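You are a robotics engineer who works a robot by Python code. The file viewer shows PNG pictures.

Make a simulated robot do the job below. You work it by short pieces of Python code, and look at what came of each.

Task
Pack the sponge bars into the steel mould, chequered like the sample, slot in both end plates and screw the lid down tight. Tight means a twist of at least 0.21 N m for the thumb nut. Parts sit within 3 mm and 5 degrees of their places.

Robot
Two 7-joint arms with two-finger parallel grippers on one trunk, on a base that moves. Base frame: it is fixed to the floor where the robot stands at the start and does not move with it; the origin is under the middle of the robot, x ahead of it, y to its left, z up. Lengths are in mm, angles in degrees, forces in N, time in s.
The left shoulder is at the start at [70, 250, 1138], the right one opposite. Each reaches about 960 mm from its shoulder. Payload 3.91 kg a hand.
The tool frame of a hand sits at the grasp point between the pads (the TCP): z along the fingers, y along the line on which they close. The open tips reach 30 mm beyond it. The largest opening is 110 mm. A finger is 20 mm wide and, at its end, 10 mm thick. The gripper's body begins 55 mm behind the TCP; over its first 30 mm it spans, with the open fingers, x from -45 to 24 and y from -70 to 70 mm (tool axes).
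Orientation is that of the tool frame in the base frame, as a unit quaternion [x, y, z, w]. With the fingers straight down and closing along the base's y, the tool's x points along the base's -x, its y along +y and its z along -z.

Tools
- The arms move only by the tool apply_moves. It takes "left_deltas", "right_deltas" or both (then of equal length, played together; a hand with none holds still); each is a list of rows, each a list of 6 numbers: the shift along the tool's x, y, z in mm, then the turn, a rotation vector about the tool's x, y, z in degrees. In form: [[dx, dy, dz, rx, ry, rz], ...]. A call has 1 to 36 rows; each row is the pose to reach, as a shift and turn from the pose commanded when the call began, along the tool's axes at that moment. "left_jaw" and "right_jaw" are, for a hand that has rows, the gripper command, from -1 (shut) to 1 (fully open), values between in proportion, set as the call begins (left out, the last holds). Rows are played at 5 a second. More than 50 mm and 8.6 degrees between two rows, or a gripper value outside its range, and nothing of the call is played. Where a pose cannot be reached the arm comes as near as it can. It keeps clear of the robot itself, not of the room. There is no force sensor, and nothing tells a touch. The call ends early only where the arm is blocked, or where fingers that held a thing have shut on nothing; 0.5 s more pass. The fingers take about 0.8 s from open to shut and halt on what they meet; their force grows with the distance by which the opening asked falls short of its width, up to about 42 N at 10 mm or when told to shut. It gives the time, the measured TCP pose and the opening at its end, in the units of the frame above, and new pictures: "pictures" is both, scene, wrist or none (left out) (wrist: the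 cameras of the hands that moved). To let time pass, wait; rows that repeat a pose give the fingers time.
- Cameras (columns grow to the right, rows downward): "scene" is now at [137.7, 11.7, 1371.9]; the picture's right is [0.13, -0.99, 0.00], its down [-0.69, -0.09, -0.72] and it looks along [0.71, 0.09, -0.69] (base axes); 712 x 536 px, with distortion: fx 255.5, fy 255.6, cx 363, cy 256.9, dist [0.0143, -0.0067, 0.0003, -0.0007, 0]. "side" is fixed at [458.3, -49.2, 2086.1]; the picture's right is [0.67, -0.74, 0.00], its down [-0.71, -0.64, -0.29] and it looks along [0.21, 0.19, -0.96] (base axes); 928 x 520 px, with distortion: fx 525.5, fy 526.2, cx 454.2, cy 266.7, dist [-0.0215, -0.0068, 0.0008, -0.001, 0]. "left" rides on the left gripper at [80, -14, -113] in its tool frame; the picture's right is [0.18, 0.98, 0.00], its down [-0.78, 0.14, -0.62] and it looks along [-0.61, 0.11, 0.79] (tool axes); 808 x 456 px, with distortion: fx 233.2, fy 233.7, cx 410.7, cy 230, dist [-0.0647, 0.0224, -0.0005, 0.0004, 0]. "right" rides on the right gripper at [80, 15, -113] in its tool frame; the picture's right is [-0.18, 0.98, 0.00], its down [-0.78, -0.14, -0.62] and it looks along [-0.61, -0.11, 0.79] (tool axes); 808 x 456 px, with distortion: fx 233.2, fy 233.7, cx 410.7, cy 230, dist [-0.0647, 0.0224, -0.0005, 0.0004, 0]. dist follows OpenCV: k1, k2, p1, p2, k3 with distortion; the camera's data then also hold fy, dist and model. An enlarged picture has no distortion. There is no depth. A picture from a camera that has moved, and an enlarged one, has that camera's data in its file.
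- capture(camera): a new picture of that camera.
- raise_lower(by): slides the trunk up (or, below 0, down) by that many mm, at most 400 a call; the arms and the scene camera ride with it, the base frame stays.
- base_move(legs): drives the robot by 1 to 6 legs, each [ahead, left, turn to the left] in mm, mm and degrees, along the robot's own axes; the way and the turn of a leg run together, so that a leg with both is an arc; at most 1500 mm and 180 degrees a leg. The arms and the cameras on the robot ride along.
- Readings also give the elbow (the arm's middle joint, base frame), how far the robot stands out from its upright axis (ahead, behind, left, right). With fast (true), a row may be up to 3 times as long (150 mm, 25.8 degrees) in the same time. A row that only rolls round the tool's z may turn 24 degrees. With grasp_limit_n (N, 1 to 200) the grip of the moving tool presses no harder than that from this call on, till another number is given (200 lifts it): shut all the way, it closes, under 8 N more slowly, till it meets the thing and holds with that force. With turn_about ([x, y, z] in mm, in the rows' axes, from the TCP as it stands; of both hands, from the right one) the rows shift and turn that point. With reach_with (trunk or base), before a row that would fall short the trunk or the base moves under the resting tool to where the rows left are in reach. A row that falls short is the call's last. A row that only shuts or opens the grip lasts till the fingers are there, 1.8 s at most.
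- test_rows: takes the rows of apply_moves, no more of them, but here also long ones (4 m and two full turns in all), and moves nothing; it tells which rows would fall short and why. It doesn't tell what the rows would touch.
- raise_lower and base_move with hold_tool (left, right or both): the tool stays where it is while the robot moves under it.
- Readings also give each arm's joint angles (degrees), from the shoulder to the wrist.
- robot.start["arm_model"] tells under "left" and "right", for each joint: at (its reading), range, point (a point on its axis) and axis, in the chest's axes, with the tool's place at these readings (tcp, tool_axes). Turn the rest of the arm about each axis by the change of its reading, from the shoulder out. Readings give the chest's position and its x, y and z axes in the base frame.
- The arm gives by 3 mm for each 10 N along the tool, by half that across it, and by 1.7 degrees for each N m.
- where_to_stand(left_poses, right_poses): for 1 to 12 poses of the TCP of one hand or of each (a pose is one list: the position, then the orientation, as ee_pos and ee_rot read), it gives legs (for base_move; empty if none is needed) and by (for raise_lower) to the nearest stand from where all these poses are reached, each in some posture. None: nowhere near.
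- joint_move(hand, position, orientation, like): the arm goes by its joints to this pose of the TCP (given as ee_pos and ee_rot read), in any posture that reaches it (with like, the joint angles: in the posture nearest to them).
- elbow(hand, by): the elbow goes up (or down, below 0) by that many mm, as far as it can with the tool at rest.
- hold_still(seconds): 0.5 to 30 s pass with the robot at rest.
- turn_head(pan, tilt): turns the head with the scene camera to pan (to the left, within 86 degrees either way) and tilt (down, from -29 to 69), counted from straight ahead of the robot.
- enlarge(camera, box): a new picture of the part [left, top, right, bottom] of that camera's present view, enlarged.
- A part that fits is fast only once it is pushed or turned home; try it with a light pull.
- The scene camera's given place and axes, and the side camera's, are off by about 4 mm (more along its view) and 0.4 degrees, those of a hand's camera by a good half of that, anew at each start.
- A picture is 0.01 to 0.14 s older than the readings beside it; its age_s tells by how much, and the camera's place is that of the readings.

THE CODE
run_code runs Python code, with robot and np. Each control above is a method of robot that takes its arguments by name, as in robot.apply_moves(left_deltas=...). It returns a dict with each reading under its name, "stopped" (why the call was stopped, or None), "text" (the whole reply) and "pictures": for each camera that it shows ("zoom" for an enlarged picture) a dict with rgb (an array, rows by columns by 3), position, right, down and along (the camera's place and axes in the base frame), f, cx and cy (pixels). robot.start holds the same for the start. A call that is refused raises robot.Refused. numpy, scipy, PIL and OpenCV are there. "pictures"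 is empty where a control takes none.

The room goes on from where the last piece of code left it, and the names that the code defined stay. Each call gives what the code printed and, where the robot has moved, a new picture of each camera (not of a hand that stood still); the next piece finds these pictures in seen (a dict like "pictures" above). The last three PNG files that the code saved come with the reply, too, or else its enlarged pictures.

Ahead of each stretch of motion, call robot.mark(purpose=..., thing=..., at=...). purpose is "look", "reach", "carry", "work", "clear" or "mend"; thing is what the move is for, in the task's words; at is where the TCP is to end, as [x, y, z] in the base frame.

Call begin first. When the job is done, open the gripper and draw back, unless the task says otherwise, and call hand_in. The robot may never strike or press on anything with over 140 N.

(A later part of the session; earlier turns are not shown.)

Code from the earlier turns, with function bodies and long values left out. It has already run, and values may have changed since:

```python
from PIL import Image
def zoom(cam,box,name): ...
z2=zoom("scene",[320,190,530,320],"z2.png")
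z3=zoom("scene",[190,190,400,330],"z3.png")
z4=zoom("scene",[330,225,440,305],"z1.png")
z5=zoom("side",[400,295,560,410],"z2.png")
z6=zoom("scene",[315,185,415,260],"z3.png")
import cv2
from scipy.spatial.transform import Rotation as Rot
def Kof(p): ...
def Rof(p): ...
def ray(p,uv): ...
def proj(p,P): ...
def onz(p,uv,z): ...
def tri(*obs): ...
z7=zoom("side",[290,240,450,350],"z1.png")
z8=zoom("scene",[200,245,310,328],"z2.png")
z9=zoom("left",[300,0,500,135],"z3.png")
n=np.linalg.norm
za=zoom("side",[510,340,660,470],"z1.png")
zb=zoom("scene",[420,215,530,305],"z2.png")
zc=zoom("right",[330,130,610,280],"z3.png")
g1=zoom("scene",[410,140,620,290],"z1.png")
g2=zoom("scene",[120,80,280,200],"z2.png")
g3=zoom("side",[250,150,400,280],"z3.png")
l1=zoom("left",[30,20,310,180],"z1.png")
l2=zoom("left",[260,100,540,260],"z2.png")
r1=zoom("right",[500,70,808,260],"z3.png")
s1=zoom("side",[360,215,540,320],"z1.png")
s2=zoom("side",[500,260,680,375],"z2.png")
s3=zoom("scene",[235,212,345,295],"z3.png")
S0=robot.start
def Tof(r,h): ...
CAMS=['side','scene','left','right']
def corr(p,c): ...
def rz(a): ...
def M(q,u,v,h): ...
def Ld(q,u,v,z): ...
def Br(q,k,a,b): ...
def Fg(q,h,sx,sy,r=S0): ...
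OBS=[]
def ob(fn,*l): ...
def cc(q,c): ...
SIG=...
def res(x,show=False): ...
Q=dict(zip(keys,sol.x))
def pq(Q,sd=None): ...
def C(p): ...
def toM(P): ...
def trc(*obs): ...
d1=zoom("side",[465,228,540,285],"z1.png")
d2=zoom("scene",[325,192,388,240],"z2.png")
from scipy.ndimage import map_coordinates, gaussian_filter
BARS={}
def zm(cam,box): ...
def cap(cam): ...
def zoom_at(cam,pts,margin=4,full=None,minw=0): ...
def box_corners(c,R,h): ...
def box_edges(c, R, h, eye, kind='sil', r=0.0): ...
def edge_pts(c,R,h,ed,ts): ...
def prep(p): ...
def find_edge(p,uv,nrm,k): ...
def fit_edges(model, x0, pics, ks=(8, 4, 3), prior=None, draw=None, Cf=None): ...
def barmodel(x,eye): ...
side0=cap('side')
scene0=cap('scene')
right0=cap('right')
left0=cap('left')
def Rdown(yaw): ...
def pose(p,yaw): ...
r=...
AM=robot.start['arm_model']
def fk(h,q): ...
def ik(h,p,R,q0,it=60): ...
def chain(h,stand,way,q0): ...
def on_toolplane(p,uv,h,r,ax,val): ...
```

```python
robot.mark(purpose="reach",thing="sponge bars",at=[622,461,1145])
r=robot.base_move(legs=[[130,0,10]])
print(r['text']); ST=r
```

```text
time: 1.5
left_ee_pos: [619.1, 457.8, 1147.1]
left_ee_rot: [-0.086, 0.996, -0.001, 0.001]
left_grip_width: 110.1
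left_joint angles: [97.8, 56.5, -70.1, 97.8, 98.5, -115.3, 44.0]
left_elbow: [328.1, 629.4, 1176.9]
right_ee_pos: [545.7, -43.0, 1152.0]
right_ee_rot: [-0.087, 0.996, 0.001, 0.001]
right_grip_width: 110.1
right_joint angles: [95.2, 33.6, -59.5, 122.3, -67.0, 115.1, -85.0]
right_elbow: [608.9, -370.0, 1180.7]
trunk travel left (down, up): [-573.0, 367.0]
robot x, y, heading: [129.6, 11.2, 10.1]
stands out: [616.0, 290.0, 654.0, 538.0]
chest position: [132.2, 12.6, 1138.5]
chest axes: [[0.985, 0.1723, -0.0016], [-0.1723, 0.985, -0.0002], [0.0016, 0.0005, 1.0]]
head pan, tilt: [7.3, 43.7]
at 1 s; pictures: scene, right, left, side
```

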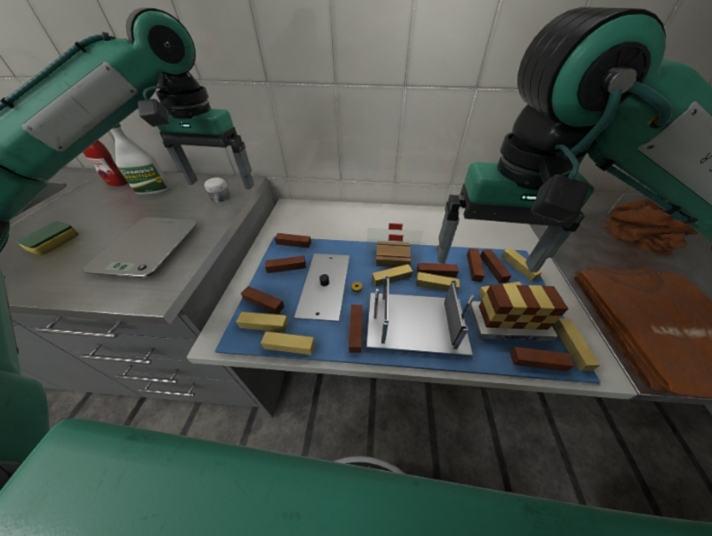

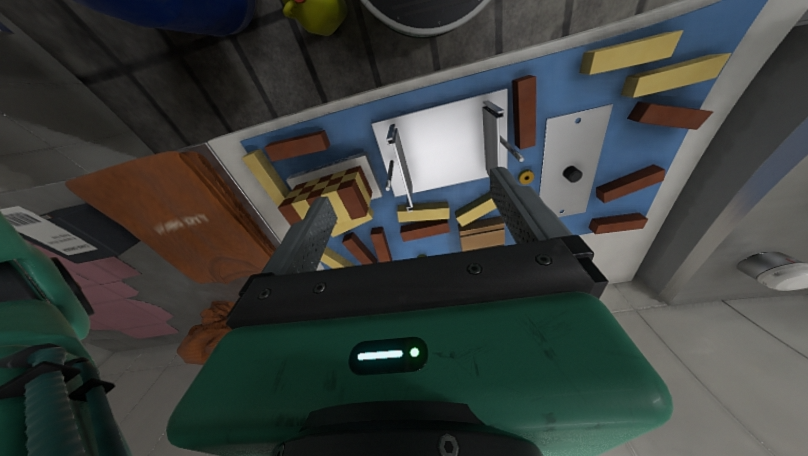

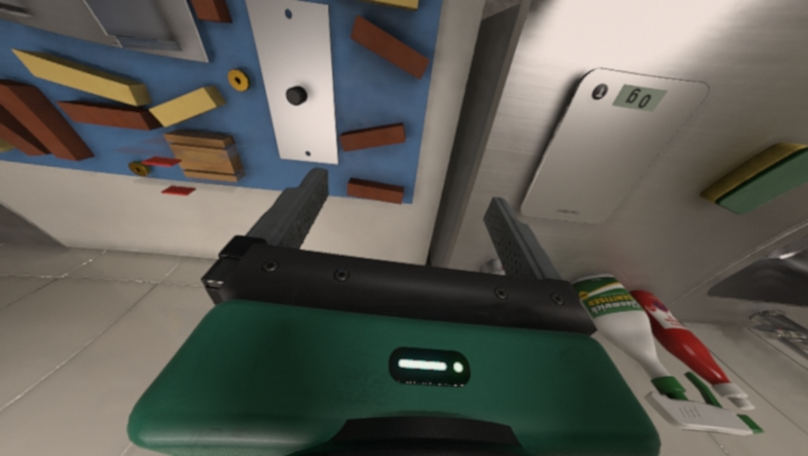

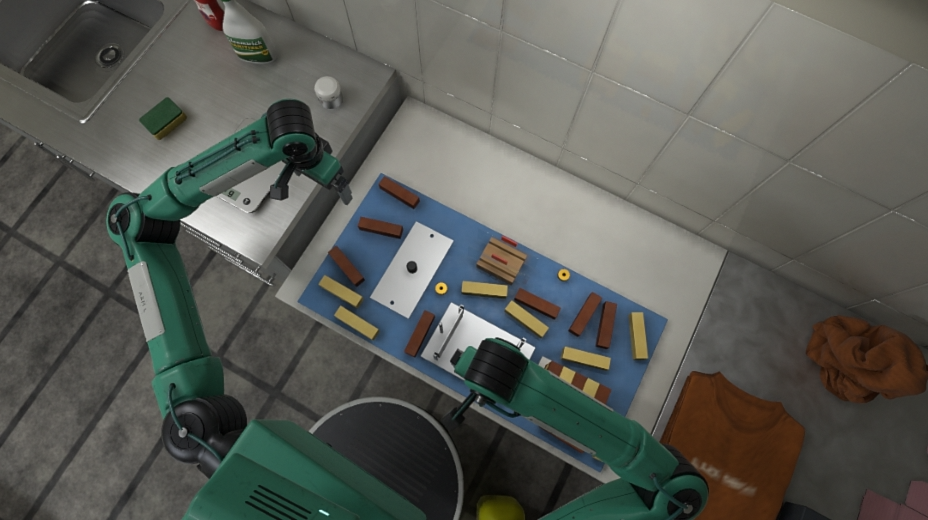

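```python
import time
W={'mx':Q['mx'],'my':Q['my'],'myaw':Q['myaw'],'zf':Q['zf'],'bu':73.7,'bv':113.5,'zm':827.,'wi':72.5,'wo':76.5,'wu':56.8,'wh':82.,'c0':57.,'c1':62.3,'c2':64.8,
   'lx':Q['lx'],'ly':Q['ly'],'lyaw':Q['lyaw'],'lt':4.,'lu':113.5,'lv':54.5,'bl':55.,'bw':14.,'br':1.0}
for k,b in BARS.items(): W[k+'x'],W[k+'y'],W[k+'a']=b; W[k+'z']=0.
for c in CAMS:
    for i in range(6): W[f'{c}{i}']=Q[f'{c}{i}']
INM={}   # bar -> layer once it lies in the mould
def boxes(w,skip=(),inm=None):
    inm=INM if inm is None else inm
    B={};Rm=rz(w['myaw']);o=np.array([w['mx'],w['my'],w['zf']]);th=w['zf']-w['zm']
    B['base']=(o-[0,0,th/2],Rm,np.array([w['bu'],w['bv'],th/2]),.5)
    for s,nm in((1,'L'),(-1,'R')):
        B['wall'+nm]=(o+Rm@np.array([0,s*(w['wi']+w['wo'])/2,w['wh']/2]),Rm,np.array([w['wu'],(w['wo']-w['wi'])/2,w['wh']/2]),.4)
        for t,n2 in((1,'B'),(-1,'F')):
            B['cho'+n2+nm]=(o+Rm@np.array([t*(w['c1']+w['c2'])/2,s*78.7,41]),Rm,np.array([(w['c2']-w['c1'])/2,4.5,41]),.3)
            B['chi'+n2+nm]=(o+Rm@np.array([t*(w['c0']-1),s*79.85,41]),Rm,np.array([1,3.35,41]),.3)
    B['lid']=(np.array([w['lx'],w['ly'],w.get('lz0',w['zm'])+w['lt']/2]),rz(w['lyaw']),np.array([w['lu'],w['lv'],w['lt']/2]),.3)
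    for k in BARS:
        z=(w['zf']+2*w['bw']*inm[k] if k in inm else w['zm'])+w['bw']+w[k+'z']
        B[k]=(np.array([w[k+'x'],w[k+'y'],z]),rz(w[k+'a']),np.array([w['bl'],w['bw'],w['bw']]),w['br'])
    for k in skip: B.pop(k,None)
    return B
def Mw(u,v,h,w=None):
    w=w or W; return np.array([w['mx'],w['my'],w['zf']])+rz(w['myaw'])@np.array([u,v,h],float)
def toM(P,w=None):
    w=w or W; return (np.array(P)-np.array([w['mx'],w['my'],w['zf']]))@rz(w['myaw'])
def statics():
    Rm=rz(W['myaw']);Rs=rz(W['myaw']+2.9)
    return {'studL':(Mw(0,98.5,53.5),Rm,np.array([4.2,4.2,53.5])),'studR':(Mw(0,-98.5,53.5),Rm,np.array([4.2,4.2,53.5])),
     'sample':(Mw(20.6,-222.7,51),Rs,np.array([30.5,70.5,43])),'plinth':(Mw(21,-223.4,-3),Rs,np.array([46,86,12.])),
     'rack':(Mw(223.5,54.4,2),Rm,np.array([40.5,50,15.]))}
def hand_boxes(t,R,g,h):
    L={'fp':([0,g/2+5,17.5],[10,5,12.5]),'fm':([0,-g/2-5,17.5],[10,5,12.5]),'fp2':([0,g/2+7.5,-25],[10.5,7.5,30]),'fm2':([0,-g/2-7.5,-25],[10.5,7.5,30]),
       'body':([-10.5,0,-70],[34.5,70,15]),'body2':([0,0,-112],[45,72,27]),'cam':([88,-15 if h=='left' else 15,-127],[26,24,26])}
    return {k:(t+R@np.array(c,float),R,np.array(hh,float)) for k,(c,hh) in L.items()}
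def occl(view):
    O=dict(statics());r=view['st']
    for h in('left','right'):
        t,R=Tof(r,h);hb=hand_boxes(t,R,r[h+'_grip_width'],h)
        if view['cam']==h: hb.pop('cam');hb.pop('body2')
        else:
            hb['wrist']=(t+R@np.array([0,0,-190.]),R,np.array([62,62,62.]))
            e=np.array(r[h+'_elbow']);wv=t+R@np.array([0,0,-190.]);d=wv-e;x=d/n(d);y=np.cross([0,0,1],x);y/=n(y)
            hb['fore']=((e+wv)/2,np.array([x,y,np.cross(x,y)]).T,np.array([n(d)/2+60,62,62]))
        for k,v in hb.items(): O[h+k]=(v[0],v[1],v[2]+1.5)
    return O
def hits(eye,Pts,b,shrink=0.):
    c,R,h=b[:3];h=h-shrink;o=(eye-c)@R;d=(Pts-eye)@R
    with np.errstate(divide='ignore',invalid='ignore'):
        t1=(-h-o)/d;t2=(h-o)/d
    lo=np.minimum(t1,t2).max(1);hi=np.maximum(t1,t2).min(1)
    return (lo<hi)&(lo<1-1.2/np.linalg.norm(d,axis=1))&(hi>0)
def sil(b,eye,S,A):
    c,R,h,r=b;Pp=c+(S*(h-r))@R.T;d=A@R.T;nv=np.cross(d,Pp-eye);nv/=np.linalg.norm(nv,axis=1)[:,None]
    sg=np.sign((nv*((S*(1-A))@R.T)).sum(1));return Pp+r*nv*sg[:,None]
def campose(view,w):
    p=view['full'];c=cc(w,view['cam'])+np.array([w.get(f"v{view['id']}_{i}",0.) for i in range(6)])
    R=view['R'];return np.array(p['position'],float)+R.T@c[:3],Rot.from_rotvec(np.radians(c[3:])).as_matrix()@R
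VIEWS=[]
def mkview(cam,st,pics,full=None,skip=()):
    full=full or pics[0];v={'cam':cam,'st':st,'pics':pics,'full':full,'R':Rof(full),'id':len(VIEWS),'skip':tuple(skip)};VIEWS.append(v);return v
def vpic(view,p,w=None):
    t,R=campose(view,w or W);q=dict(p);q['position']=t;q['right'],q['down'],q['along']=R;return q
def measure(view,w,kmm,bf=None,only=None,step=4.,thr=0.1):
    B=(bf or boxes)(w);B={k:b for k,b in B.items() if k not in view['skip']};eye,Rc=campose(view,w);O=occl(view);D={}
    for k,b in B.items():
        if only is not None and k not in only: continue
        S=[];A=[]
        for ax,a,b2,sa,sb in box_edges(b[0],b[1],b[2],eye):
            L=b[2][ax]-3.5
            if L<1: continue
            for t in np.linspace(-L,L,max(2,min(20,int(2*L/step)+1))):
                s=np.zeros(3);s[ax]=t/(b[2][ax]-b[3]);s[a]=sa;s[b2]=sb;S.append(s);A.append(np.eye(3)[ax])
        if not S: continue
        S=np.array(S);A=np.array(A);Pp=sil(b,eye,S,A);ok=np.ones(len(S),bool)
        for k2,b2 in list(B.items())+list(O.items()):
            if k2!=k: ok&=~hits(eye,Pp,b2)
        c1=(Pp-eye)@Rc.T;ok&=c1[:,2]>20
        c2=(Pp+A@b[1].T*.5-eye)@Rc.T;x1=c1[:,:2]/c1[:,2:];tt=c2[:,:2]/c2[:,2:]-x1;tt/=np.linalg.norm(tt,axis=1)[:,None]+1e-12;N=np.c_[-tt[:,1],tt[:,0]]
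        tg=np.zeros((len(S),2));got=np.zeros(len(S),bool);sc=np.ones(len(S))
        for p in sorted(view['pics'],key=lambda p:-p['f']):
            g=prep(p);H,Wd=g[0].shape;uv=x1*p['f']+[p['cx'],p['cy']];pxmm=p['f']/c1[:,2]
            kk=np.maximum(2.5,kmm*pxmm)
            m=ok&~got&(uv[:,0]>kk+2)&(uv[:,1]>kk+2)&(uv[:,0]<Wd-kk-3)&(uv[:,1]<H-kk-3)
            if not m.any(): continue
            I=np.where(m)[0];K=kk[I].max();s=np.arange(-K,K+.01,.2);xy=uv[I,None,:]+s[None,:,None]*N[I,None,:]
            v=sum(np.array([map_coordinates(gi,[xy[...,1]+o*tt[I,1,None],xy[...,0]+o*tt[I,0,None]],order=1,mode='nearest') for gi in g]) for o in(-2,0,2))/3
            d=np.sqrt((gaussian_filter(np.gradient(v,axis=2),(0,0,2.5))**2).sum(0))*5;d[np.abs(s)[None]>kk[I,None]]=0
            j=d.argmax(1);good=(d.max(1)>thr)&(np.abs(s[j])<kk[I]-.4);I2=I[good]
            tg[I2]=x1[I2]+s[j[good],None]*N[I2]/p['f'];got[I2]=True;sc[I2]=p['f']/np.hypot(.5,.15*pxmm[I2])
        if got.any(): D[k]=(S[got],A[got],tg[got],N[got]*sc[got,None])
    view['D']=D;return D
def vres(view,w,B):
    eye,Rc=campose(view,w);out=[]
    for k,(S,A,tg,N) in view['D'].items():
        c=(sil(B[k],eye,S,A)-eye)@Rc.T;out.append(((c[:,:2]/c[:,2:]-tg)*N).sum(1))
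    return np.concatenate(out) if out else np.zeros(0)
def solve(views,w,free,prior,ks=(3,1.5,.8),bf=None,only=None,its=4,extra=None):
    w=dict(w);bf=bf or boxes
    for k in free: w.setdefault(k,0.)
    pk=[k for k in free if k in prior];pi=[free.index(k) for k in pk];pm=np.array([prior[k][0] for k in pk]);ps=np.array([prior[k][1] for k in pk])
    for kmm in ks:
        for v in views: measure(v,w,kmm,bf,only)
        for it in range(its):
            B=bf(w);r0=[vres(v,w,B) for v in views];r=np.concatenate(r0);J=np.zeros((len(r),len(free)));off=np.cumsum([0]+[len(x) for x in r0])
            e0=extra(w) if extra else np.zeros(0);Je=np.zeros((len(e0),len(free)))
            for i,k in enumerate(free):
                w2=dict(w);w2[k]+=.01;isv=k[0]=='v' and '_' in k;B2=B if isv else bf(w2)
                for j,v in enumerate(views):
                    if isv and not k.startswith(f"v{v['id']}_"): continue
                    if k[:-1] in CAMS and k[:-1]!=v['cam']: continue
                    J[off[j]:off[j+1],i]=(vres(v,w2,B2)-r0[j])/.01
                if extra: Je[:,i]=(extra(w2)-e0)/.01
            s=max(1.,1.5*np.median(np.abs(r)));wt=.25/(1+(r/s)**2)
            H=J.T@(J*wt[:,None])+Je.T@Je+1e-6*np.eye(len(free));g=J.T@(r*wt)+Je.T@e0;x=np.array([w[k] for k in free])
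            if pk: H[pi,pi]+=1/ps**2;g[pi]+=(x[pi]-pm)/ps**2
            x-=np.linalg.solve(H,g)
            for k,val in zip(free,x): w[k]=float(val)
    B=bf(w);info=[(v['cam'],len(x),round(float(np.median(np.abs(x))),2) if len(x) else None) for v in views for x in [vres(v,w,B)]]
    return w,dict(zip(free,np.sqrt(np.diag(np.linalg.inv(H))))),info
def vk(v): return [f"v{v['id']}_{i}" for i in range(6)]
def drawv(view,p,w,name,bf=None,allb=False):
    B=(bf or boxes)(w);q=vpic(view,p,w);im=p['rgb'].copy()
    for k,(S,A,tg,N) in view['D'].items():
        for uv in proj(q,sil(B[k],q['position'],S,A)):
            if np.abs(uv).max()<3000: cv2.circle(im,tuple(int(round(x)) for x in uv),1,(255,0,255),-1)
    Image.fromarray(im).save(name)
def tiles(cam,box,nx,ny):
    xs=np.linspace(box[0],box[2],nx+1);ys=np.linspace(box[1],box[3],ny+1)
    return [zm(cam,[xs[i],ys[j],xs[i+1],ys[j+1]]) for i in range(nx) for j in range(ny)]
t0=time.time()
V=[mkview('side',S0,[z5,z7,za,s1,s2,g3]),mkview('scene',S0,[z4,z6,z8,zb,s3,z2,z3]),mkview('left',S0,[z9,l1,l2]),mkview('right',S0,[zc,r1]),
   mkview('scene',ST,tiles('scene',[215,215,610,390],3,2)),mkview('left',ST,tiles('left',[0,0,450,220],2,2)),mkview('right',ST,tiles('right',[230,20,740,280],2,2))]
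print(time.time()-t0)
prior={}
for v in V:
    for i,k in enumerate(vk(v)): prior[k]=(0,10 if i<3 else 1)
w=dict(W)
for v in V:
    w,sd,info=solve([v],w,vk(v),prior,ks=(4,2,1))
    print(info,np.array([w[k] for k in vk(v)]),np.array([sd[k] for k in vk(v)]))
print(time.time()-t0)
drawv(V[6],V[6]['pics'][0],w,'z1.png');drawv(V[4],V[4]['pics'][3],w,'z2.png')
```

```text
10.737640857696533
[('side', 1321, 0.82)] [ 1.67 -4.63  0.01  0.22  0.07 -0.03] [0.76 1.04 0.17 0.05 0.03 0.01]
[('scene', 1224, 1.15)] [ 0.92  1.04 -0.19 -0.05  0.06  0.06] [0.17 0.27 0.09 0.02 0.01 0.01]
[('left', 884, 0.82)] [-0.8   1.3  -1.08 -0.08 -0.15 -0.18] [0.25 0.34 0.15 0.04 0.03 0.02]
[('right', 650, 0.57)] [ 1.35  1.16  1.81 -0.18 -0.01  0.01] [0.2  0.36 0.22 0.04 0.02 0.01]
[('scene', 1219, 1.04)] [ 0.74  0.83 -0.21 -0.03  0.06  0.05] [0.16 0.26 0.08 0.02 0.01 0.01]
[('left', 671, 1.22)] [ 0.73 -2.26 -2.1   0.14  0.08 -0.11] [0.14 0.31 0.21 0.04 0.02 0.01]
[('right', 962, 0.77)] [ 0.55  2.44  0.47 -0.12 -0.01  0.01] [0.15 0.26 0.1  0.03 0.02 0.01]
14.240536451339722
at 1 s; pictures: z1.png, z2.png
```

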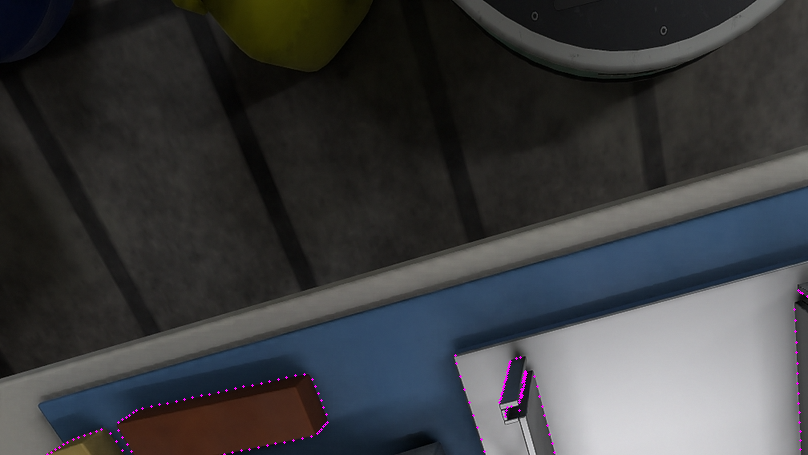

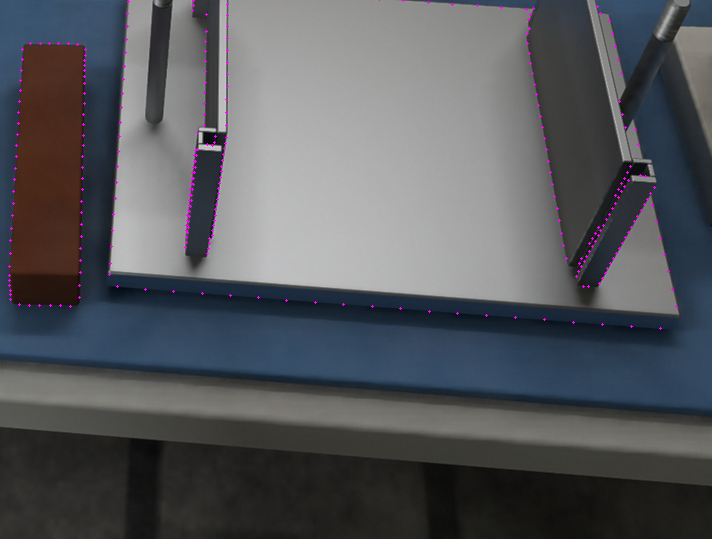

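```python
_b0=boxes
def boxes(w,skip=(),inm=None):
    B=_b0(w,skip,inm);th=w['bt']
    B['base']=(np.array([w['mx'],w['my'],w['zf']-th/2]),B['base'][1],np.array([w['bu'],w['bv'],th/2]),.8)
    return B
W['bt']=12.;w['bt']=12.
for v in V:
    for i,k in enumerate(vk(v)): prior[k]=(0,(.3 if i<3 else .06) if v['cam']!='side' else .001)
for c in CAMS:
    for i in range(6): prior[f'{c}{i}']=(0,SIG[c][i])
FO=[o for o in OBS[-12:] if o[1] is l2 or o[1] is g2 or o[1] is g1 or o[1] is zc]
print(len(FO))
def extraF(w):
    r=[]
    for fn,p,uv in FO: r+=list((proj(corr(p,cc(w,p['cam'])),fn(w))[0]-uv)/2.)
    return np.array(r)
w['fw']=9.5;w['fz']=30.;prior['fw']=(9.5,1);prior['fz']=(29.7,.5);prior['br']=(1,.5)
geo=['mx','my','myaw','zf','bu','bv','bt','zm','wi','wo','wu','wh','c0','c1','c2','lx','ly','lyaw','lt','lu','lv','bl','bw','br']
barkeys=lambda ks:[k+s for k in ks for s in 'xya']
camkeys=[f'{c}{i}' for c in CAMS for i in range(6)]
t0=time.time()
w,sd,info=solve(V,w,geo+barkeys(BARS)+camkeys+['fw','fz']+sum([vk(v) for v in V],[]),prior,ks=(2,1,.7),extra=extraF,its=3)
print(time.time()-t0,info)
def show(w,sd,ks): print(', '.join(f"{k}={w[k]:.2f}±{sd.get(k,0):.2f}" for k in ks))
show(w,sd,geo+['fw','fz']);show(w,sd,camkeys)
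for v in V: print(v['cam'],np.array([w[k] for k in vk(v)]))
for k in BARS: print(k,np.array([w[k+s] for s in 'xya']),np.array([w[k+s]-W[k+s] for s in 'xya']))
print(extraF(w))
```

```text
10
9.007356643676758 [('side', 1353, 0.19), ('scene', 1249, 0.46), ('left', 857, 0.37), ('right', 655, 0.19), ('scene', 1271, 0.18), ('left', 677, 0.45), ('right', 987, 0.19)]
mx=612.39±0.38, my=21.36±0.27, myaw=13.18±0.05, zf=841.16±0.63, bu=73.89±0.08, bv=113.80±0.06, bt=12.98±0.22, zm=827.21±0.63, wi=72.42±0.05, wo=75.96±0.07, wu=56.64±0.08, wh=80.66±0.22, c0=56.99±0.07, c1=62.43±0.06, c2=64.79±0.06, lx=658.64±0.35, ly=279.78±0.29, lyaw=13.29±0.06, lt=5.52±0.16, lu=113.38±0.08, lv=54.19±0.06, bl=54.76±0.03, bw=13.92±0.02, br=1.40±0.09, fw=9.44±0.20, fz=29.53±0.46
side0=-0.77±0.91, side1=-1.50±1.14, side2=-0.45±0.69, side3=0.15±0.05, side4=0.21±0.04, side5=-0.12±0.05, scene0=-2.32±0.46, scene1=0.06±0.47, scene2=-2.31±0.56, scene3=0.37±0.04, scene4=-0.03±0.05, scene5=0.56±0.05, left0=1.39±0.24, left1=-0.43±0.38, left2=5.41±0.57, left3=0.22±0.05, left4=0.11±0.05, left5=0.01±0.05, right0=2.66±0.29, right1=1.49±0.41, right2=3.36±0.62, right3=-0.09±0.05, right4=-0.12±0.05, right5=-0.24±0.05
side [-0. -0. -0.  0.  0. -0.]
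scene [ 0.01  0.17 -0.07  0.06 -0.03  0.01]
left [-0.06  0.09  0.25  0.07 -0.03  0.01]
right [ 0.83 -0.19  0.53 -0.03 -0.02 -0.02]
scene [ 0.09  0.18  0.04  0.07 -0.03  0.  ]
left [-0.07 -0.47 -0.45 -0.07  0.07 -0.02]
right [-0.36  0.71 -0.51  0.07 -0.04 -0.04]
Ba [794.42  -8.37 104.89] [-0.17 -0.81 -0.07]
Ya [747.34 -13.36  94.35] [-0.07 -0.8  -0.15]
Bb [ 851.7  -111.18    8.57] [-0.33 -0.87 -0.19]
Bc [ 865.25 -165.21   27.45] [-0.41 -0.93 -0.12]
Yb [ 894.94 -237.75   42.45] [-0.38 -0.99 -0.07]
Yc [ 769.02 -177.1   117.76] [-0.4  -0.9  -0.05]
Yd [735.11 109.23 126.09] [ 0.21 -0.68 -0.05]
Bd [681.55 410.76 118.63] [ 0.46 -0.39 -0.1 ]
Be [782.73 442.67  98.73] [ 0.43 -0.68 -0.14]
Bf [552.5  402.95  82.88] [ 0.44 -0.16 -0.17]
Y1 [469.2  282.35 100.51] [ 0.3   0.01 -0.11]
Y2 [498.38 366.11 102.06] [ 0.48 -0.   -0.1 ]
Bg [551.41 153.11  16.62] [ 0.07 -0.4  -0.05]
Bh [ 601.34 -244.63  100.4 ] [-0.49 -0.64 -0.11]
Ye [ 664.24 -322.53   16.41] [-1.47 -1.02  0.02]
[ 0.64  1.15  1.31  0.95 -0.75 -0.01  0.11 -0.69 -0.26 -0.23 -0.45 -0.29 -0.89  0.03  0.05 -2.33 -1.17 -1.24 -0.75 -1.2 ]
at 1 s; pictures: none, as the robot has not moved
```

```python
W=dict(w)
CMD={h:Tof(ST,h) for h in('left','right')}
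LOG=[]
def yawof(R): return float(np.degrees(np.arctan2(-R[1,0],-R[0,0])))
YAW={h:yawof(CMD[h][1]) for h in CMD}
def sep(a,b):
    ax=[a[1][:,i] for i in range(3)]+[b[1][:,i] for i in range(3)]
    ax=np.array(ax+[np.cross(a[1][:,i],b[1][:,j]) for i in range(3) for j in range(3)]);l=np.linalg.norm(ax,axis=1);ax=ax[l>1e-3]/l[l>1e-3,None]
    return float((np.abs(ax@(a[0]-b[0]))-np.abs(ax@a[1])@a[2]-np.abs(ax@b[1])@b[2]).max())
KY=48/8.3
def path(start,way,vmax=240.,acc=600.,ky=None):
    # way: (x,y,z,yaw,corner radius,speed cap of the leg that ends here)
    ky=ky or KY;sc=np.array([1,1,1,ky]);P4=[np.array(start,float)*sc]+[np.array(x[:4],float)*sc for x in way]
    mt=lambda d:np.maximum(np.linalg.norm(d[...,:3],axis=-1),np.abs(d[...,3]))
    pts=[P4[0]];vs=[vmax];cur=P4[0]
    for i in range(1,len(P4)):
        rad=way[i-1][4] if len(way[i-1])>4 and i<len(P4)-1 else 0;vc=way[i-1][5] if len(way[i-1])>5 else vmax
        a=b=P4[i]
        if rad>0:
            d0=cur-P4[i];d1=P4[i+1]-P4[i];last=i+1==len(P4)-1
            a=P4[i]+d0*min(1,rad/(mt(d0)+1e-9));b=P4[i]+d1*min(1 if last else .5,rad/(mt(d1)+1e-9))
        N=int(mt(a-cur))+1
        for s in np.linspace(0,1,N+1)[1:]: pts.append(cur+(a-cur)*s);vs.append(vc)
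        if rad>0:
            for s in np.linspace(0,1,int(2*rad)+2)[1:]: pts.append((1-s)**2*a+2*s*(1-s)*P4[i]+s*s*b);vs.append(min(vmax,max(40,1.3*np.sqrt(acc*rad))))
        cur=b
    pts=np.array(pts);v=np.array(vs,float);ds=mt(np.diff(pts,axis=0));keep=np.r_[True,ds>1e-6];pts=pts[keep];v=v[keep]
    if len(pts)<3: return np.array([P4[-1]/sc])
    ds=mt(np.diff(pts,axis=0));v[0]=v[-1]=0
    for i in range(1,len(v)): v[i]=min(v[i],np.sqrt(v[i-1]**2+2*acc*ds[i-1]))
    for i in range(len(v)-2,-1,-1): v[i]=min(v[i],np.sqrt(v[i+1]**2+2*acc*.7*ds[i]))
    t=np.r_[0,np.cumsum(2*ds/(v[1:]+v[:-1]))];N=int(np.ceil(t[-1]/.2));tt=np.linspace(0,t[-1],N+1)[1:]
    return np.array([np.interp(tt,t,pts[:,i]) for i in range(4)]).T/sc
def here(h): return np.r_[CMD[h][0],YAW[h]]
TILT={h:np.eye(3) for h in CMD}
def Rcmd(h,yaw): return Rdown(yaw)@TILT[h]
def rows_of(h,pp):
    t,R=CMD[h]
    return [[float(v) for v in np.r_[R.T@(x[:3]-t),np.degrees(Rot.from_matrix(R.T@Rcmd(h,x[3])).as_rotvec())]] for x in pp]
PLATES={'P1':(198.5,54.6,0),'P2':(248.3,54.4,0)}
def obstacles():
    O={k:b[:3] for k,b in boxes(W).items()};O.update(statics());Rm=rz(W['myaw'])
    for k,(u,v,inm) in PLATES.items():
        top=82 if inm else 78.3
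        O[k]=(Mw(u,v,top-41),Rm,np.array([2,80,41.]));O[k+'tab']=(Mw(u,v,top+10),Rm,np.array([2.5,20,10.]))
    O['counter']=(Mw(230,530+400,-100),Rm,np.array([330,400,185.]));O['table']=(Mw(150,20,-114),Rm,np.array([270,480,100.]))
    O['timer']=(Mw(381,637,90),Rm,np.array([35,35,35.]));O['right stuff']=(Mw(100,-460-300,-50),Rm,np.array([300,300,100.]))
    return O
def clearance(h,pp,g,held=None,ignore=(),lim=6.,start=None):
    O={k:b for k,b in obstacles().items() if k not in ignore};best={};pp=np.vstack([here(h) if start is None else start,pp])
    for i in range(len(pp)-1):
        for s in((.34,.67,1.) if n(pp[i+1]-pp[i])>8 else (1.,)):
            x=pp[i]+(pp[i+1]-pp[i])*s;R=Rdown(x[3]);hb=hand_boxes(x[:3],R,g,h)
            if held is not None: hb['held']=(x[:3]+R@held[0],R@held[1],held[2])
            for k1,b1 in hb.items():
                for k2,b2 in O.items():
                    if n(b1[0]-b2[0])>n(b1[2])+n(b2[2])+lim: continue
                    d=sep(b1,b2)
                    if d<lim and d<best.get((k1,k2),(99,))[0]: best[(k1,k2)]=(round(d,1),i)
    return best
jaw=lambda mm:float(np.clip(mm/55.-1,-1,1))
def play(pictures=None,quiet=False,**kw):
    global ST
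    a={};ends={}
    for h in('left','right'):
        if h in kw: pp=kw.pop(h);a[h+'_deltas']=rows_of(h,pp);ends[h]=pp[-1]
    if pictures: a['pictures']=pictures
    r=robot.apply_moves(**a,**kw);ST=r
    for h,x in ends.items():
        CMD[h]=(np.array(x[:3]),Rcmd(h,x[3]));YAW[h]=float(x[3]);t,R=Tof(r,h)
        e=np.degrees(Rot.from_matrix(R@Rdown(x[3]).T).as_rotvec());LOG.append((h,np.array(x),t-x[:3],e))
        if not quiet: print(h,'t',r['time'],'rows',len(a[h+'_deltas']),'at',t,'err',t-x[:3],'rot',e,'grip',r[h+'_grip_width'],'q',np.round(r[h+'_joint angles']),'elb',r[h+'_elbow'],'chest',r['chest position'])
    if r['stopped']: print('STOPPED',r['stopped'],r['text']);raise RuntimeError('stopped')
    return r
DEPTH=8.5
def grasp_pose(k,yaw,off=0.):
    a=W[k+'a'];a+=180*round((yaw-a)/180);d=rz(a)[:,0]
    return np.r_[np.array([W[k+'x'],W[k+'y'],W['zm']+28-DEPTH+30])+d*off,a]
up=lambda g,dz:np.array(g,float)+[0,0,dz,0]
gL=grasp_pose('Bf',83,33);gR=grasp_pose('Ye',16,-30)
pL=path(here('left'),[(*up(gL,110),60),(*up(gL,40),)]);pR=path(here('right'),[(*up(gR,170),60),(*up(gR,110),)])
print(len(pL),len(pR),clearance('left',np.vstack([pL,gL]),38),clearance('right',np.vstack([pR,gR]),38))
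print(robot.test_rows(left_deltas=rows_of('left',pL))['text']);print(robot.test_rows(right_deltas=rows_of('right',pR))['text'])
for h,k,y,o in (('left','Y2',-78,0),('left','Bd',-61,33),('left','Y1',-79,0),('left','Be',99,0),('left','Yd',-54,0),('left','Bg',17,-28),('right','Bh',-80,0),('right','Yc',-62,0),('right','Bb',9,-15),('right','Bc',27,0),('right','Yb',-137,0),('right','Ya',-86,15),('right','Ba',-75,15)):
    g=grasp_pose(k,y,o);print(k,toM(g[:3]),clearance(h,[g],38,start=up(g,60),ignore=[k]))
```

```text
13 11 {('fp', 'Bf'): (5.1, 13), ('fm', 'Bf'): (5.1, 13)} {('fp', 'Ye'): (5.1, 11), ('fm', 'Ye'): (5.1, 11)}
every row is in reach
every row is in reach
Y2 [-32.38 361.66  35.54] {('fp', 'Bf'): (4.5, 0)}
Bd [164.94 331.55  35.54] {}
Y1 [-79.89 286.76  35.54] {}
Be [261.94 371.36  35.54] {}
Yd [139.53  57.56  35.54] {('body', 'P1tab'): (-7.8, 0)}
Bg [-57.27 140.5   35.54] {('body', 'studL'): (5.2, 0), ('fm', 'base'): (5.5, 0)}
Bh [ -71.43 -256.46   35.54] {('body', 'sample'): (-3.5, 0)}
Yc [ 107.24 -228.95   35.54] {('body', 'sample'): (-3.5, 0)}
Bb [ 187.83 -182.42   35.54] {}
Bc [ 203.64 -239.33   35.54] {}
Yb [ 216.01 -316.73   35.54] {}
Ya [121.17 -79.41  35.54] {('fp', 'Ba'): (5.3, 0)}
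Ba [170.9  -85.46  35.54] {('fm', 'Ya'): (5.8, 0)}
at 1 s; pictures: scene, side
```

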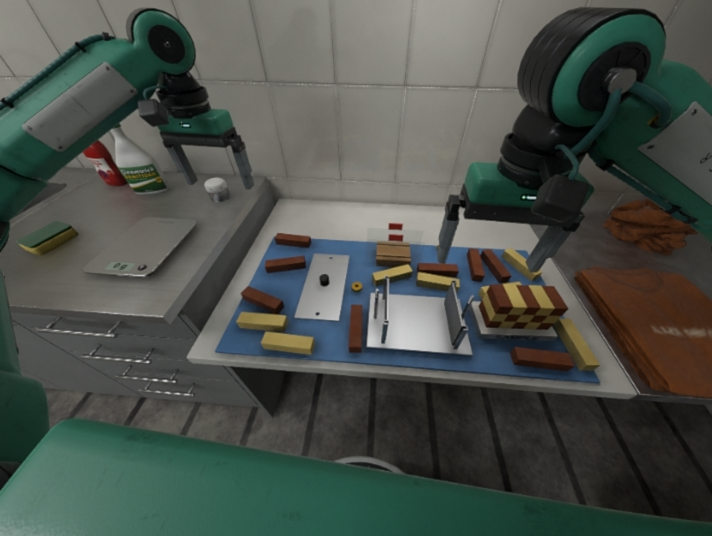

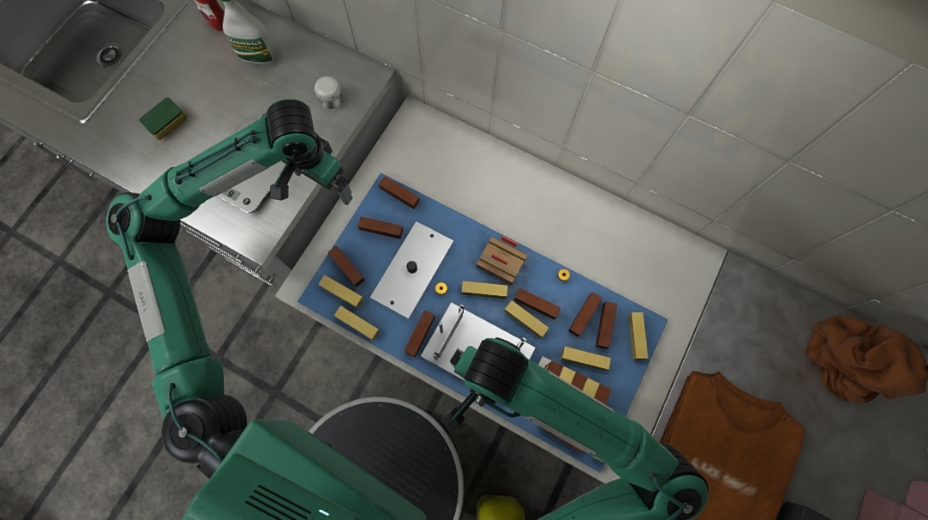

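```python
def resample(h,pp,N):
    a=np.vstack([here(h),pp]);s=np.linspace(0,len(pp),N+1)[1:]
    return np.array([np.interp(s,np.arange(len(a)),a[:,i]) for i in range(4)]).T
def mark(p,t,at): robot.mark(purpose=p,thing=t,at=[round(float(x),1) for x in at[:3]])
mark("reach","brown sponge bar",gL)
r=play(left=pL,right=resample('right',pR,len(pL)),left_jaw=jaw(38),right_jaw=jaw(38))
def handview(h,skip=(),box=(60,0,750,270),nx=3,ny=2):
    v=mkview(h,ST,tiles(h,box,nx,ny),skip=skip)
    for i,k in enumerate(vk(v)): prior[k]=(0,.4 if i<3 else .08)
    return v
def loc(v,ks=(4,2,1),only=None,w=None):
    pr={k:(0,10 if i<3 else 1) for i,k in enumerate(vk(v))}
    w,sd,info=solve([v],w or W,vk(v),pr,ks=ks,only=only)
    d=np.array([w[k] for k in vk(v)]);print(info,'cam shift (base)',v['R'].T@d[:3],'turn (base)',-v['R'].T@d[3:],'sd',np.array([sd[k] for k in vk(v)]));return w
vl=handview('left');vr=handview('right')
w1=loc(vl);w2=loc(vr)
```

```text
left t 5.2 rows 13 at [558.1 436.9 916.9] err [1.51 1.21 0.19] rot [ 0.11  0.4  -0.26] grip 37.7 q [ 84.  68. -88. 117.  86. -88. 122.] elb [258.3, 655.1, 1120.0] chest [133.0, 12.0, 1137.3]
right t 5.2 rows 13 at [ 635.9 -331.1  987.2] err [ 0.44 -0.1   0.49] rot [-0.24  0.08 -0.31] grip 37.9 q [  87.   82.  -80.  122.  -87.   96. -146.] elb [381.6, -596.6, 1138.3] chest [133.0, 12.0, 1137.3]
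[('left', 248, 0.22)] cam shift (base) [ 1.41 -1.64 -0.29] turn (base) [0.04 0.05 0.01] sd [0.16 0.26 0.17 0.09 0.04 0.03]
[('right', 296, 0.44)] cam shift (base) [-1.17  1.91  0.74] turn (base) [ 0.01 -0.04 -0.03] sd [0.21 0.26 0.25 0.06 0.04 0.02]
at 5 s; pictures: scene, right, left, side, 082_zoom.png, 083_zoom.png, 084_zoom.png
```

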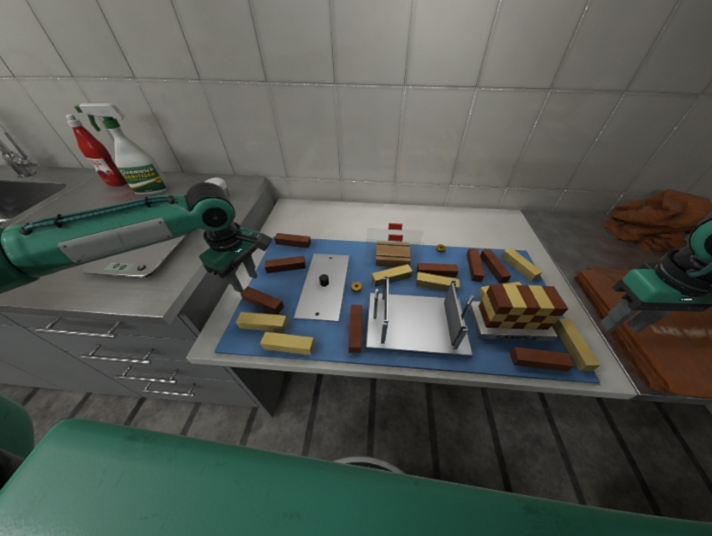

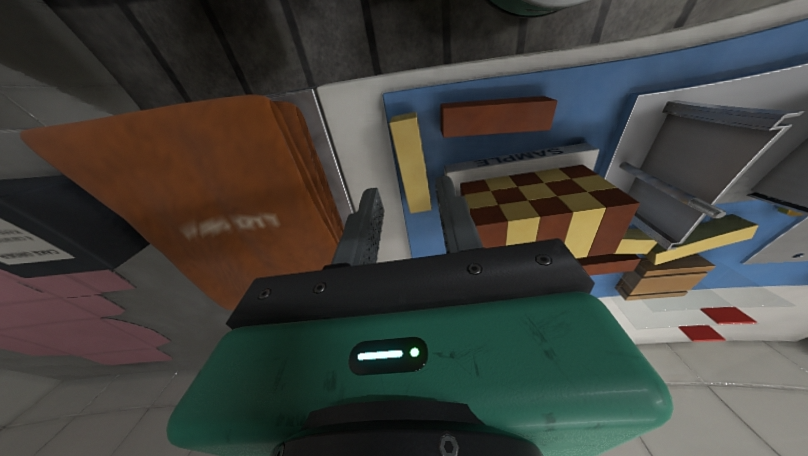

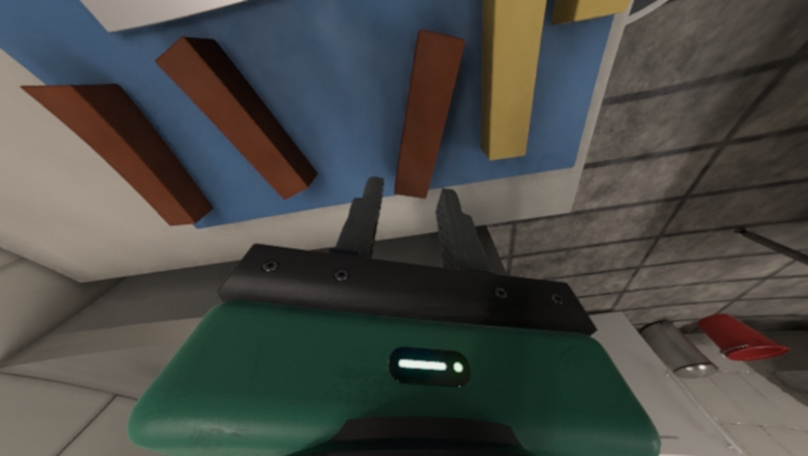

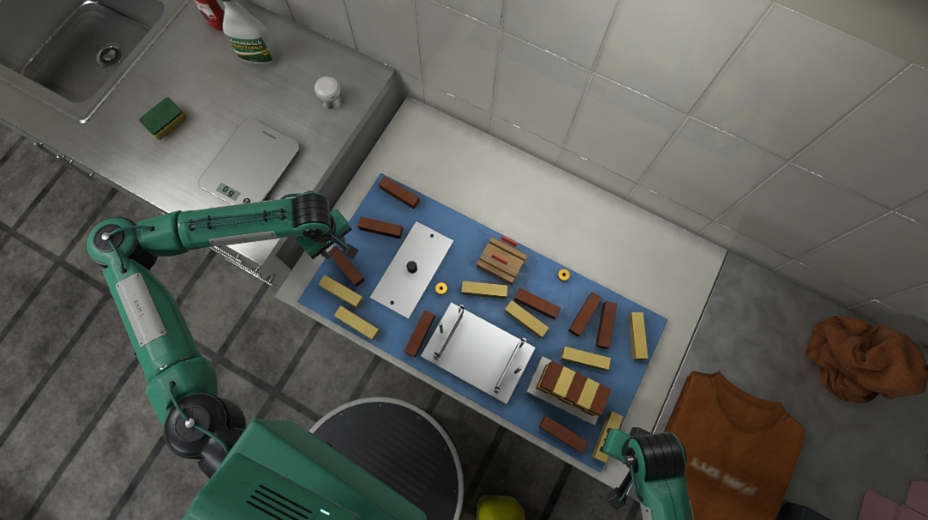

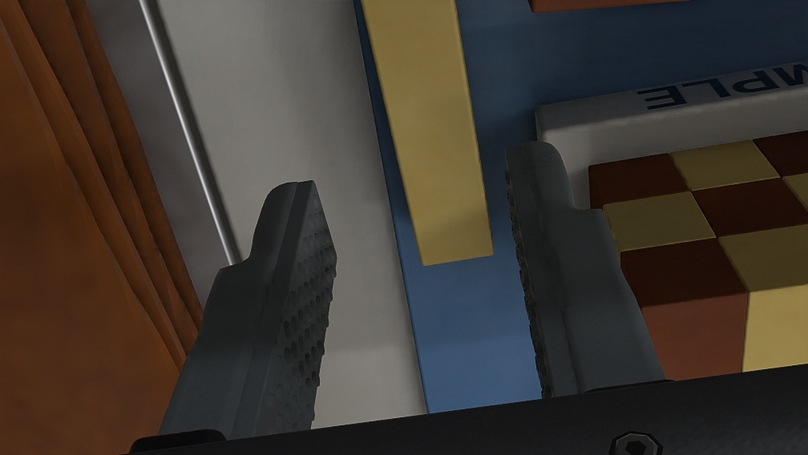

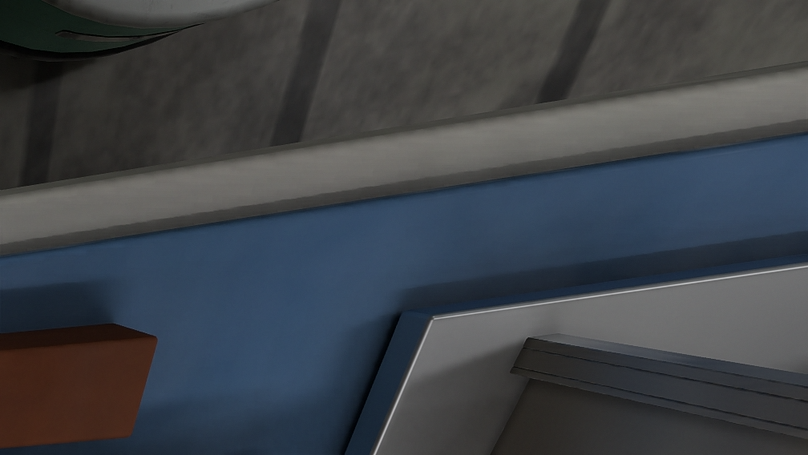

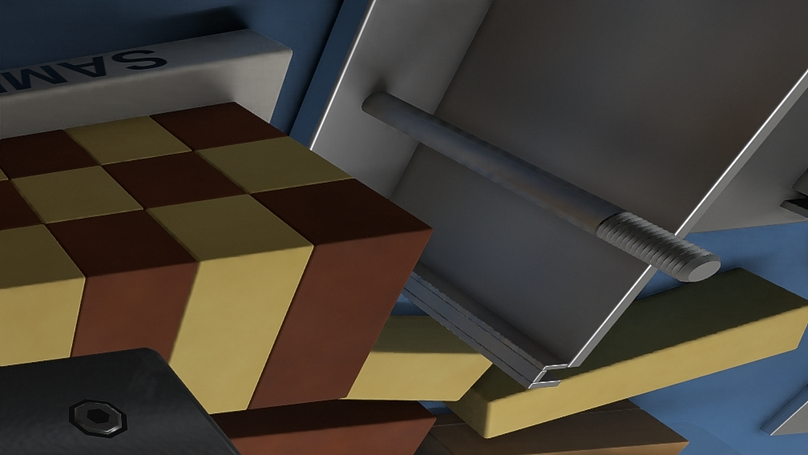

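```python
V+=[vl,vr]
w=dict(W);w.update({k:w1[k] for k in vk(vl)});w.update({k:w2[k] for k in vk(vr)})
w,sd,info=solve(V,w,geo+barkeys(BARS)+camkeys+['fw','fz']+sum([vk(v) for v in V],[]),prior,ks=(1.5,.8),extra=extraF,its=5)
print(info)
show(w,sd,geo+['fw','fz']);show(w,sd,camkeys)
for v in V: print(v['cam'],np.array([w[k] for k in vk(v)]))
for k in BARS: print(k,np.array([w[k+s] for s in 'xya']),np.array([w[k+s]-W[k+s] for s in 'xya']))
print(extraF(w))
drawv(vl,vl['pics'][3],w,'z1.png')
```

```text
[('side', 1360, 0.21), ('scene', 1249, 0.45), ('left', 871, 0.45), ('right', 650, 0.2), ('scene', 1277, 0.19), ('left', 670, 0.47), ('right', 989, 0.19), ('left', 251, 0.21), ('right', 280, 0.44)]
mx=612.17±0.32, my=21.26±0.24, myaw=13.24±0.04, zf=841.28±0.60, bu=73.99±0.07, bv=113.85±0.06, bt=12.79±0.18, zm=827.36±0.60, wi=72.47±0.05, wo=76.07±0.07, wu=56.66±0.07, wh=79.82±0.22, c0=56.88±0.06, c1=62.38±0.06, c2=64.83±0.05, lx=658.27±0.28, ly=279.80±0.25, lyaw=13.32±0.05, lt=5.52±0.15, lu=113.42±0.08, lv=54.21±0.06, bl=54.77±0.03, bw=13.92±0.02, br=1.39±0.08, fw=9.49±0.20, fz=29.55±0.46
side0=-0.98±0.88, side1=-1.63±1.09, side2=-1.22±0.67, side3=0.16±0.05, side4=0.21±0.04, side5=-0.08±0.04, scene0=-2.14±0.42, scene1=0.13±0.47, scene2=-2.81±0.52, scene3=0.37±0.04, scene4=-0.02±0.04, scene5=0.58±0.04, left0=1.33±0.21, left1=-0.68±0.37, left2=4.84±0.53, left3=0.23±0.05, left4=0.08±0.04, left5=0.04±0.05, right0=2.64±0.27, right1=1.61±0.40, right2=2.87±0.59, right3=-0.10±0.04, right4=-0.15±0.05, right5=-0.21±0.05
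side [-0. -0. -0.  0.  0. -0.]
scene [ 0.08  0.17 -0.13  0.06 -0.02  0.02]
left [ 0.07  0.1   0.26  0.06 -0.02  0.02]
right [ 0.55 -0.19  0.58 -0.02 -0.   -0.01]
scene [ 0.03  0.18 -0.03  0.06 -0.03  0.01]
left [ 0.12 -0.44 -0.51 -0.08  0.06 -0.02]
right [-0.54  0.69 -0.42  0.07 -0.03 -0.03]
left [-0.62 -0.84 -0.23 -0.07 -0.   -0.01]
right [ 1.16  0.01 -0.37 -0.04 -0.09 -0.04]
Ba [794.34  -8.36 104.94] [-0.08  0.01  0.05]
Ya [747.25 -13.38  94.4 ] [-0.09 -0.02  0.05]
Bb [ 851.74 -111.18    8.61] [0.03 0.   0.04]
Bc [ 865.33 -165.23   27.5 ] [ 0.09 -0.02  0.05]
Yb [ 895.1  -237.79   42.49] [ 0.16 -0.04  0.04]
Yc [ 769.06 -177.19  117.8 ] [ 0.04 -0.09  0.03]
Yd [734.89 109.26 126.13] [-0.21  0.03  0.04]
Bd [681.09 410.85 118.71] [-0.46  0.09  0.08]
Be [782.3  442.85  98.82] [-0.43  0.18  0.08]
Bf [551.98 402.91  82.92] [-0.52 -0.03  0.04]
Y1 [468.75 282.26 100.55] [-0.45 -0.08  0.04]
Y2 [497.88 366.04 102.1 ] [-0.5  -0.07  0.03]
Bg [551.1  153.02  16.67] [-0.32 -0.09  0.05]
Bh [ 601.38 -244.92  100.44] [ 0.04 -0.29  0.04]
Ye [ 664.33 -322.79   16.42] [ 0.1  -0.27  0.01]
[ 1.1   1.75  1.72  1.57 -1.14  0.56  0.55 -0.7  -0.68  0.35  0.04 -0.35 -1.37  0.09 -0.43 -2.33 -1.66 -1.22 -1.24 -1.1 ]
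at 5 s; pictures: z1.png
```

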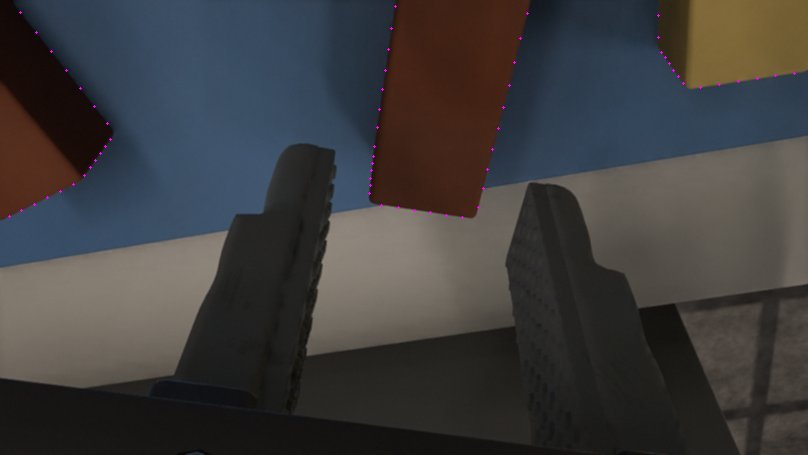

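```python
W=dict(w);W['wh']=81.7;W['wo']=76.3
def truepose(v,w):
    h=v['cam'];t,R=Tof(v['st'],h);w0={k:x for k,x in w.items() if k not in vk(v)}
    e0,R0=campose(v,w0);e1,R1=campose(v,w);dR=R1.T@R0
    return e1+dR@(t-e0),dR@R
def offset(v,w,pt=(0,0,30.)):
    h=v['cam'];t,R=truepose(v,w);tc=CMD[h][0];Rc=Rdown(YAW[h]);pt=np.array(pt,float)
    e=np.degrees(Rot.from_matrix(R@Rc.T).as_rotvec());d=t+R@pt-tc-Rc@pt
    print('true-cmd at tcp',t-tc,'at tips',d,'rot',e);return np.r_[d,e[2]]
o=offset(vl,loc(vl,ks=(1.5,.8)));offset(vr,loc(vr,ks=(1.5,.8)))
gL=grasp_pose('Bf',83,33)
tg=gL-o
r=play(left=path(here('left'),[(*tg,0,120)]))
r=play(left=[here('left')],left_jaw=-1,grasp_limit_n=8)
vg=handview('left');w1=loc(vg,ks=(2,1),only=[k for k in boxes(W) if k!='Bf']);offset(vg,w1)
w1,sd,info=solve([vg],w1,barkeys(['Bf']),{},ks=(2,1),only=['Bf']);print(info,[w1['Bf'+s]-W['Bf'+s] for s in 'xya'])
drawv(vg,vg['pics'][3],w1,'z1.png')
Image.fromarray(zoom_at('scene',[gL[:3]+[0,0,-25]],minw=70)['rgb']).save('z2.png')
```

```text
[('left', 251, 0.2)] cam shift (base) [ 0.79 -1.02 -0.35] turn (base) [0.   0.04 0.  ] sd [0.16 0.25 0.16 0.08 0.04 0.03]
true-cmd at tcp [ 2.23  0.19 -0.15] at tips [ 2.    0.24 -0.15] rot [ 0.11  0.44 -0.26]
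[('right', 300, 0.38)] cam shift (base) [-0.91  1.67  0.69] turn (base) [-0.01 -0.05 -0.02] sd [0.21 0.25 0.25 0.06 0.04 0.02]
true-cmd at tcp [-0.37  1.52  1.25] at tips [-0.38  1.39  1.25] rot [-0.26  0.03 -0.33]
left t 6.3 rows 3 at [555.7 437.5 877.2] err [1.65 2.08 0.19] rot [0.1  0.4  0.02] grip 37.7 q [ 80.  68. -89. 117.  83. -84. 123.] elb [260.3, 656.4, 1105.6] chest [133.1, 11.9, 1137.3]
left t 7.2 rows 1 at [554.6 437.1 877.4] err [0.55 1.68 0.39] rot [ 0.18  0.31 -0.07] grip 27.7 q [ 80.  68. -89. 117.  83. -84. 123.] elb [256.6, 656.8, 1108.4] chest [133.1, 12.0, 1137.3]
[('left', 160, 0.13)] cam shift (base) [ 1.71 -0.08 -0.84] turn (base) [ 0.08  0.08 -0.02] sd [0.17 0.22 0.14 0.09 0.04 0.03]
true-cmd at tcp [ 2.13  1.75 -0.33] at tips [ 1.92  1.88 -0.33] rot [ 0.26  0.4  -0.09]
[('left', 48, 0.13)] [-0.34139469801880296, 0.6643696757233215, 0.15584472173921426]
at 7 s; pictures: scene, left, side, z1.png, z2.png
```

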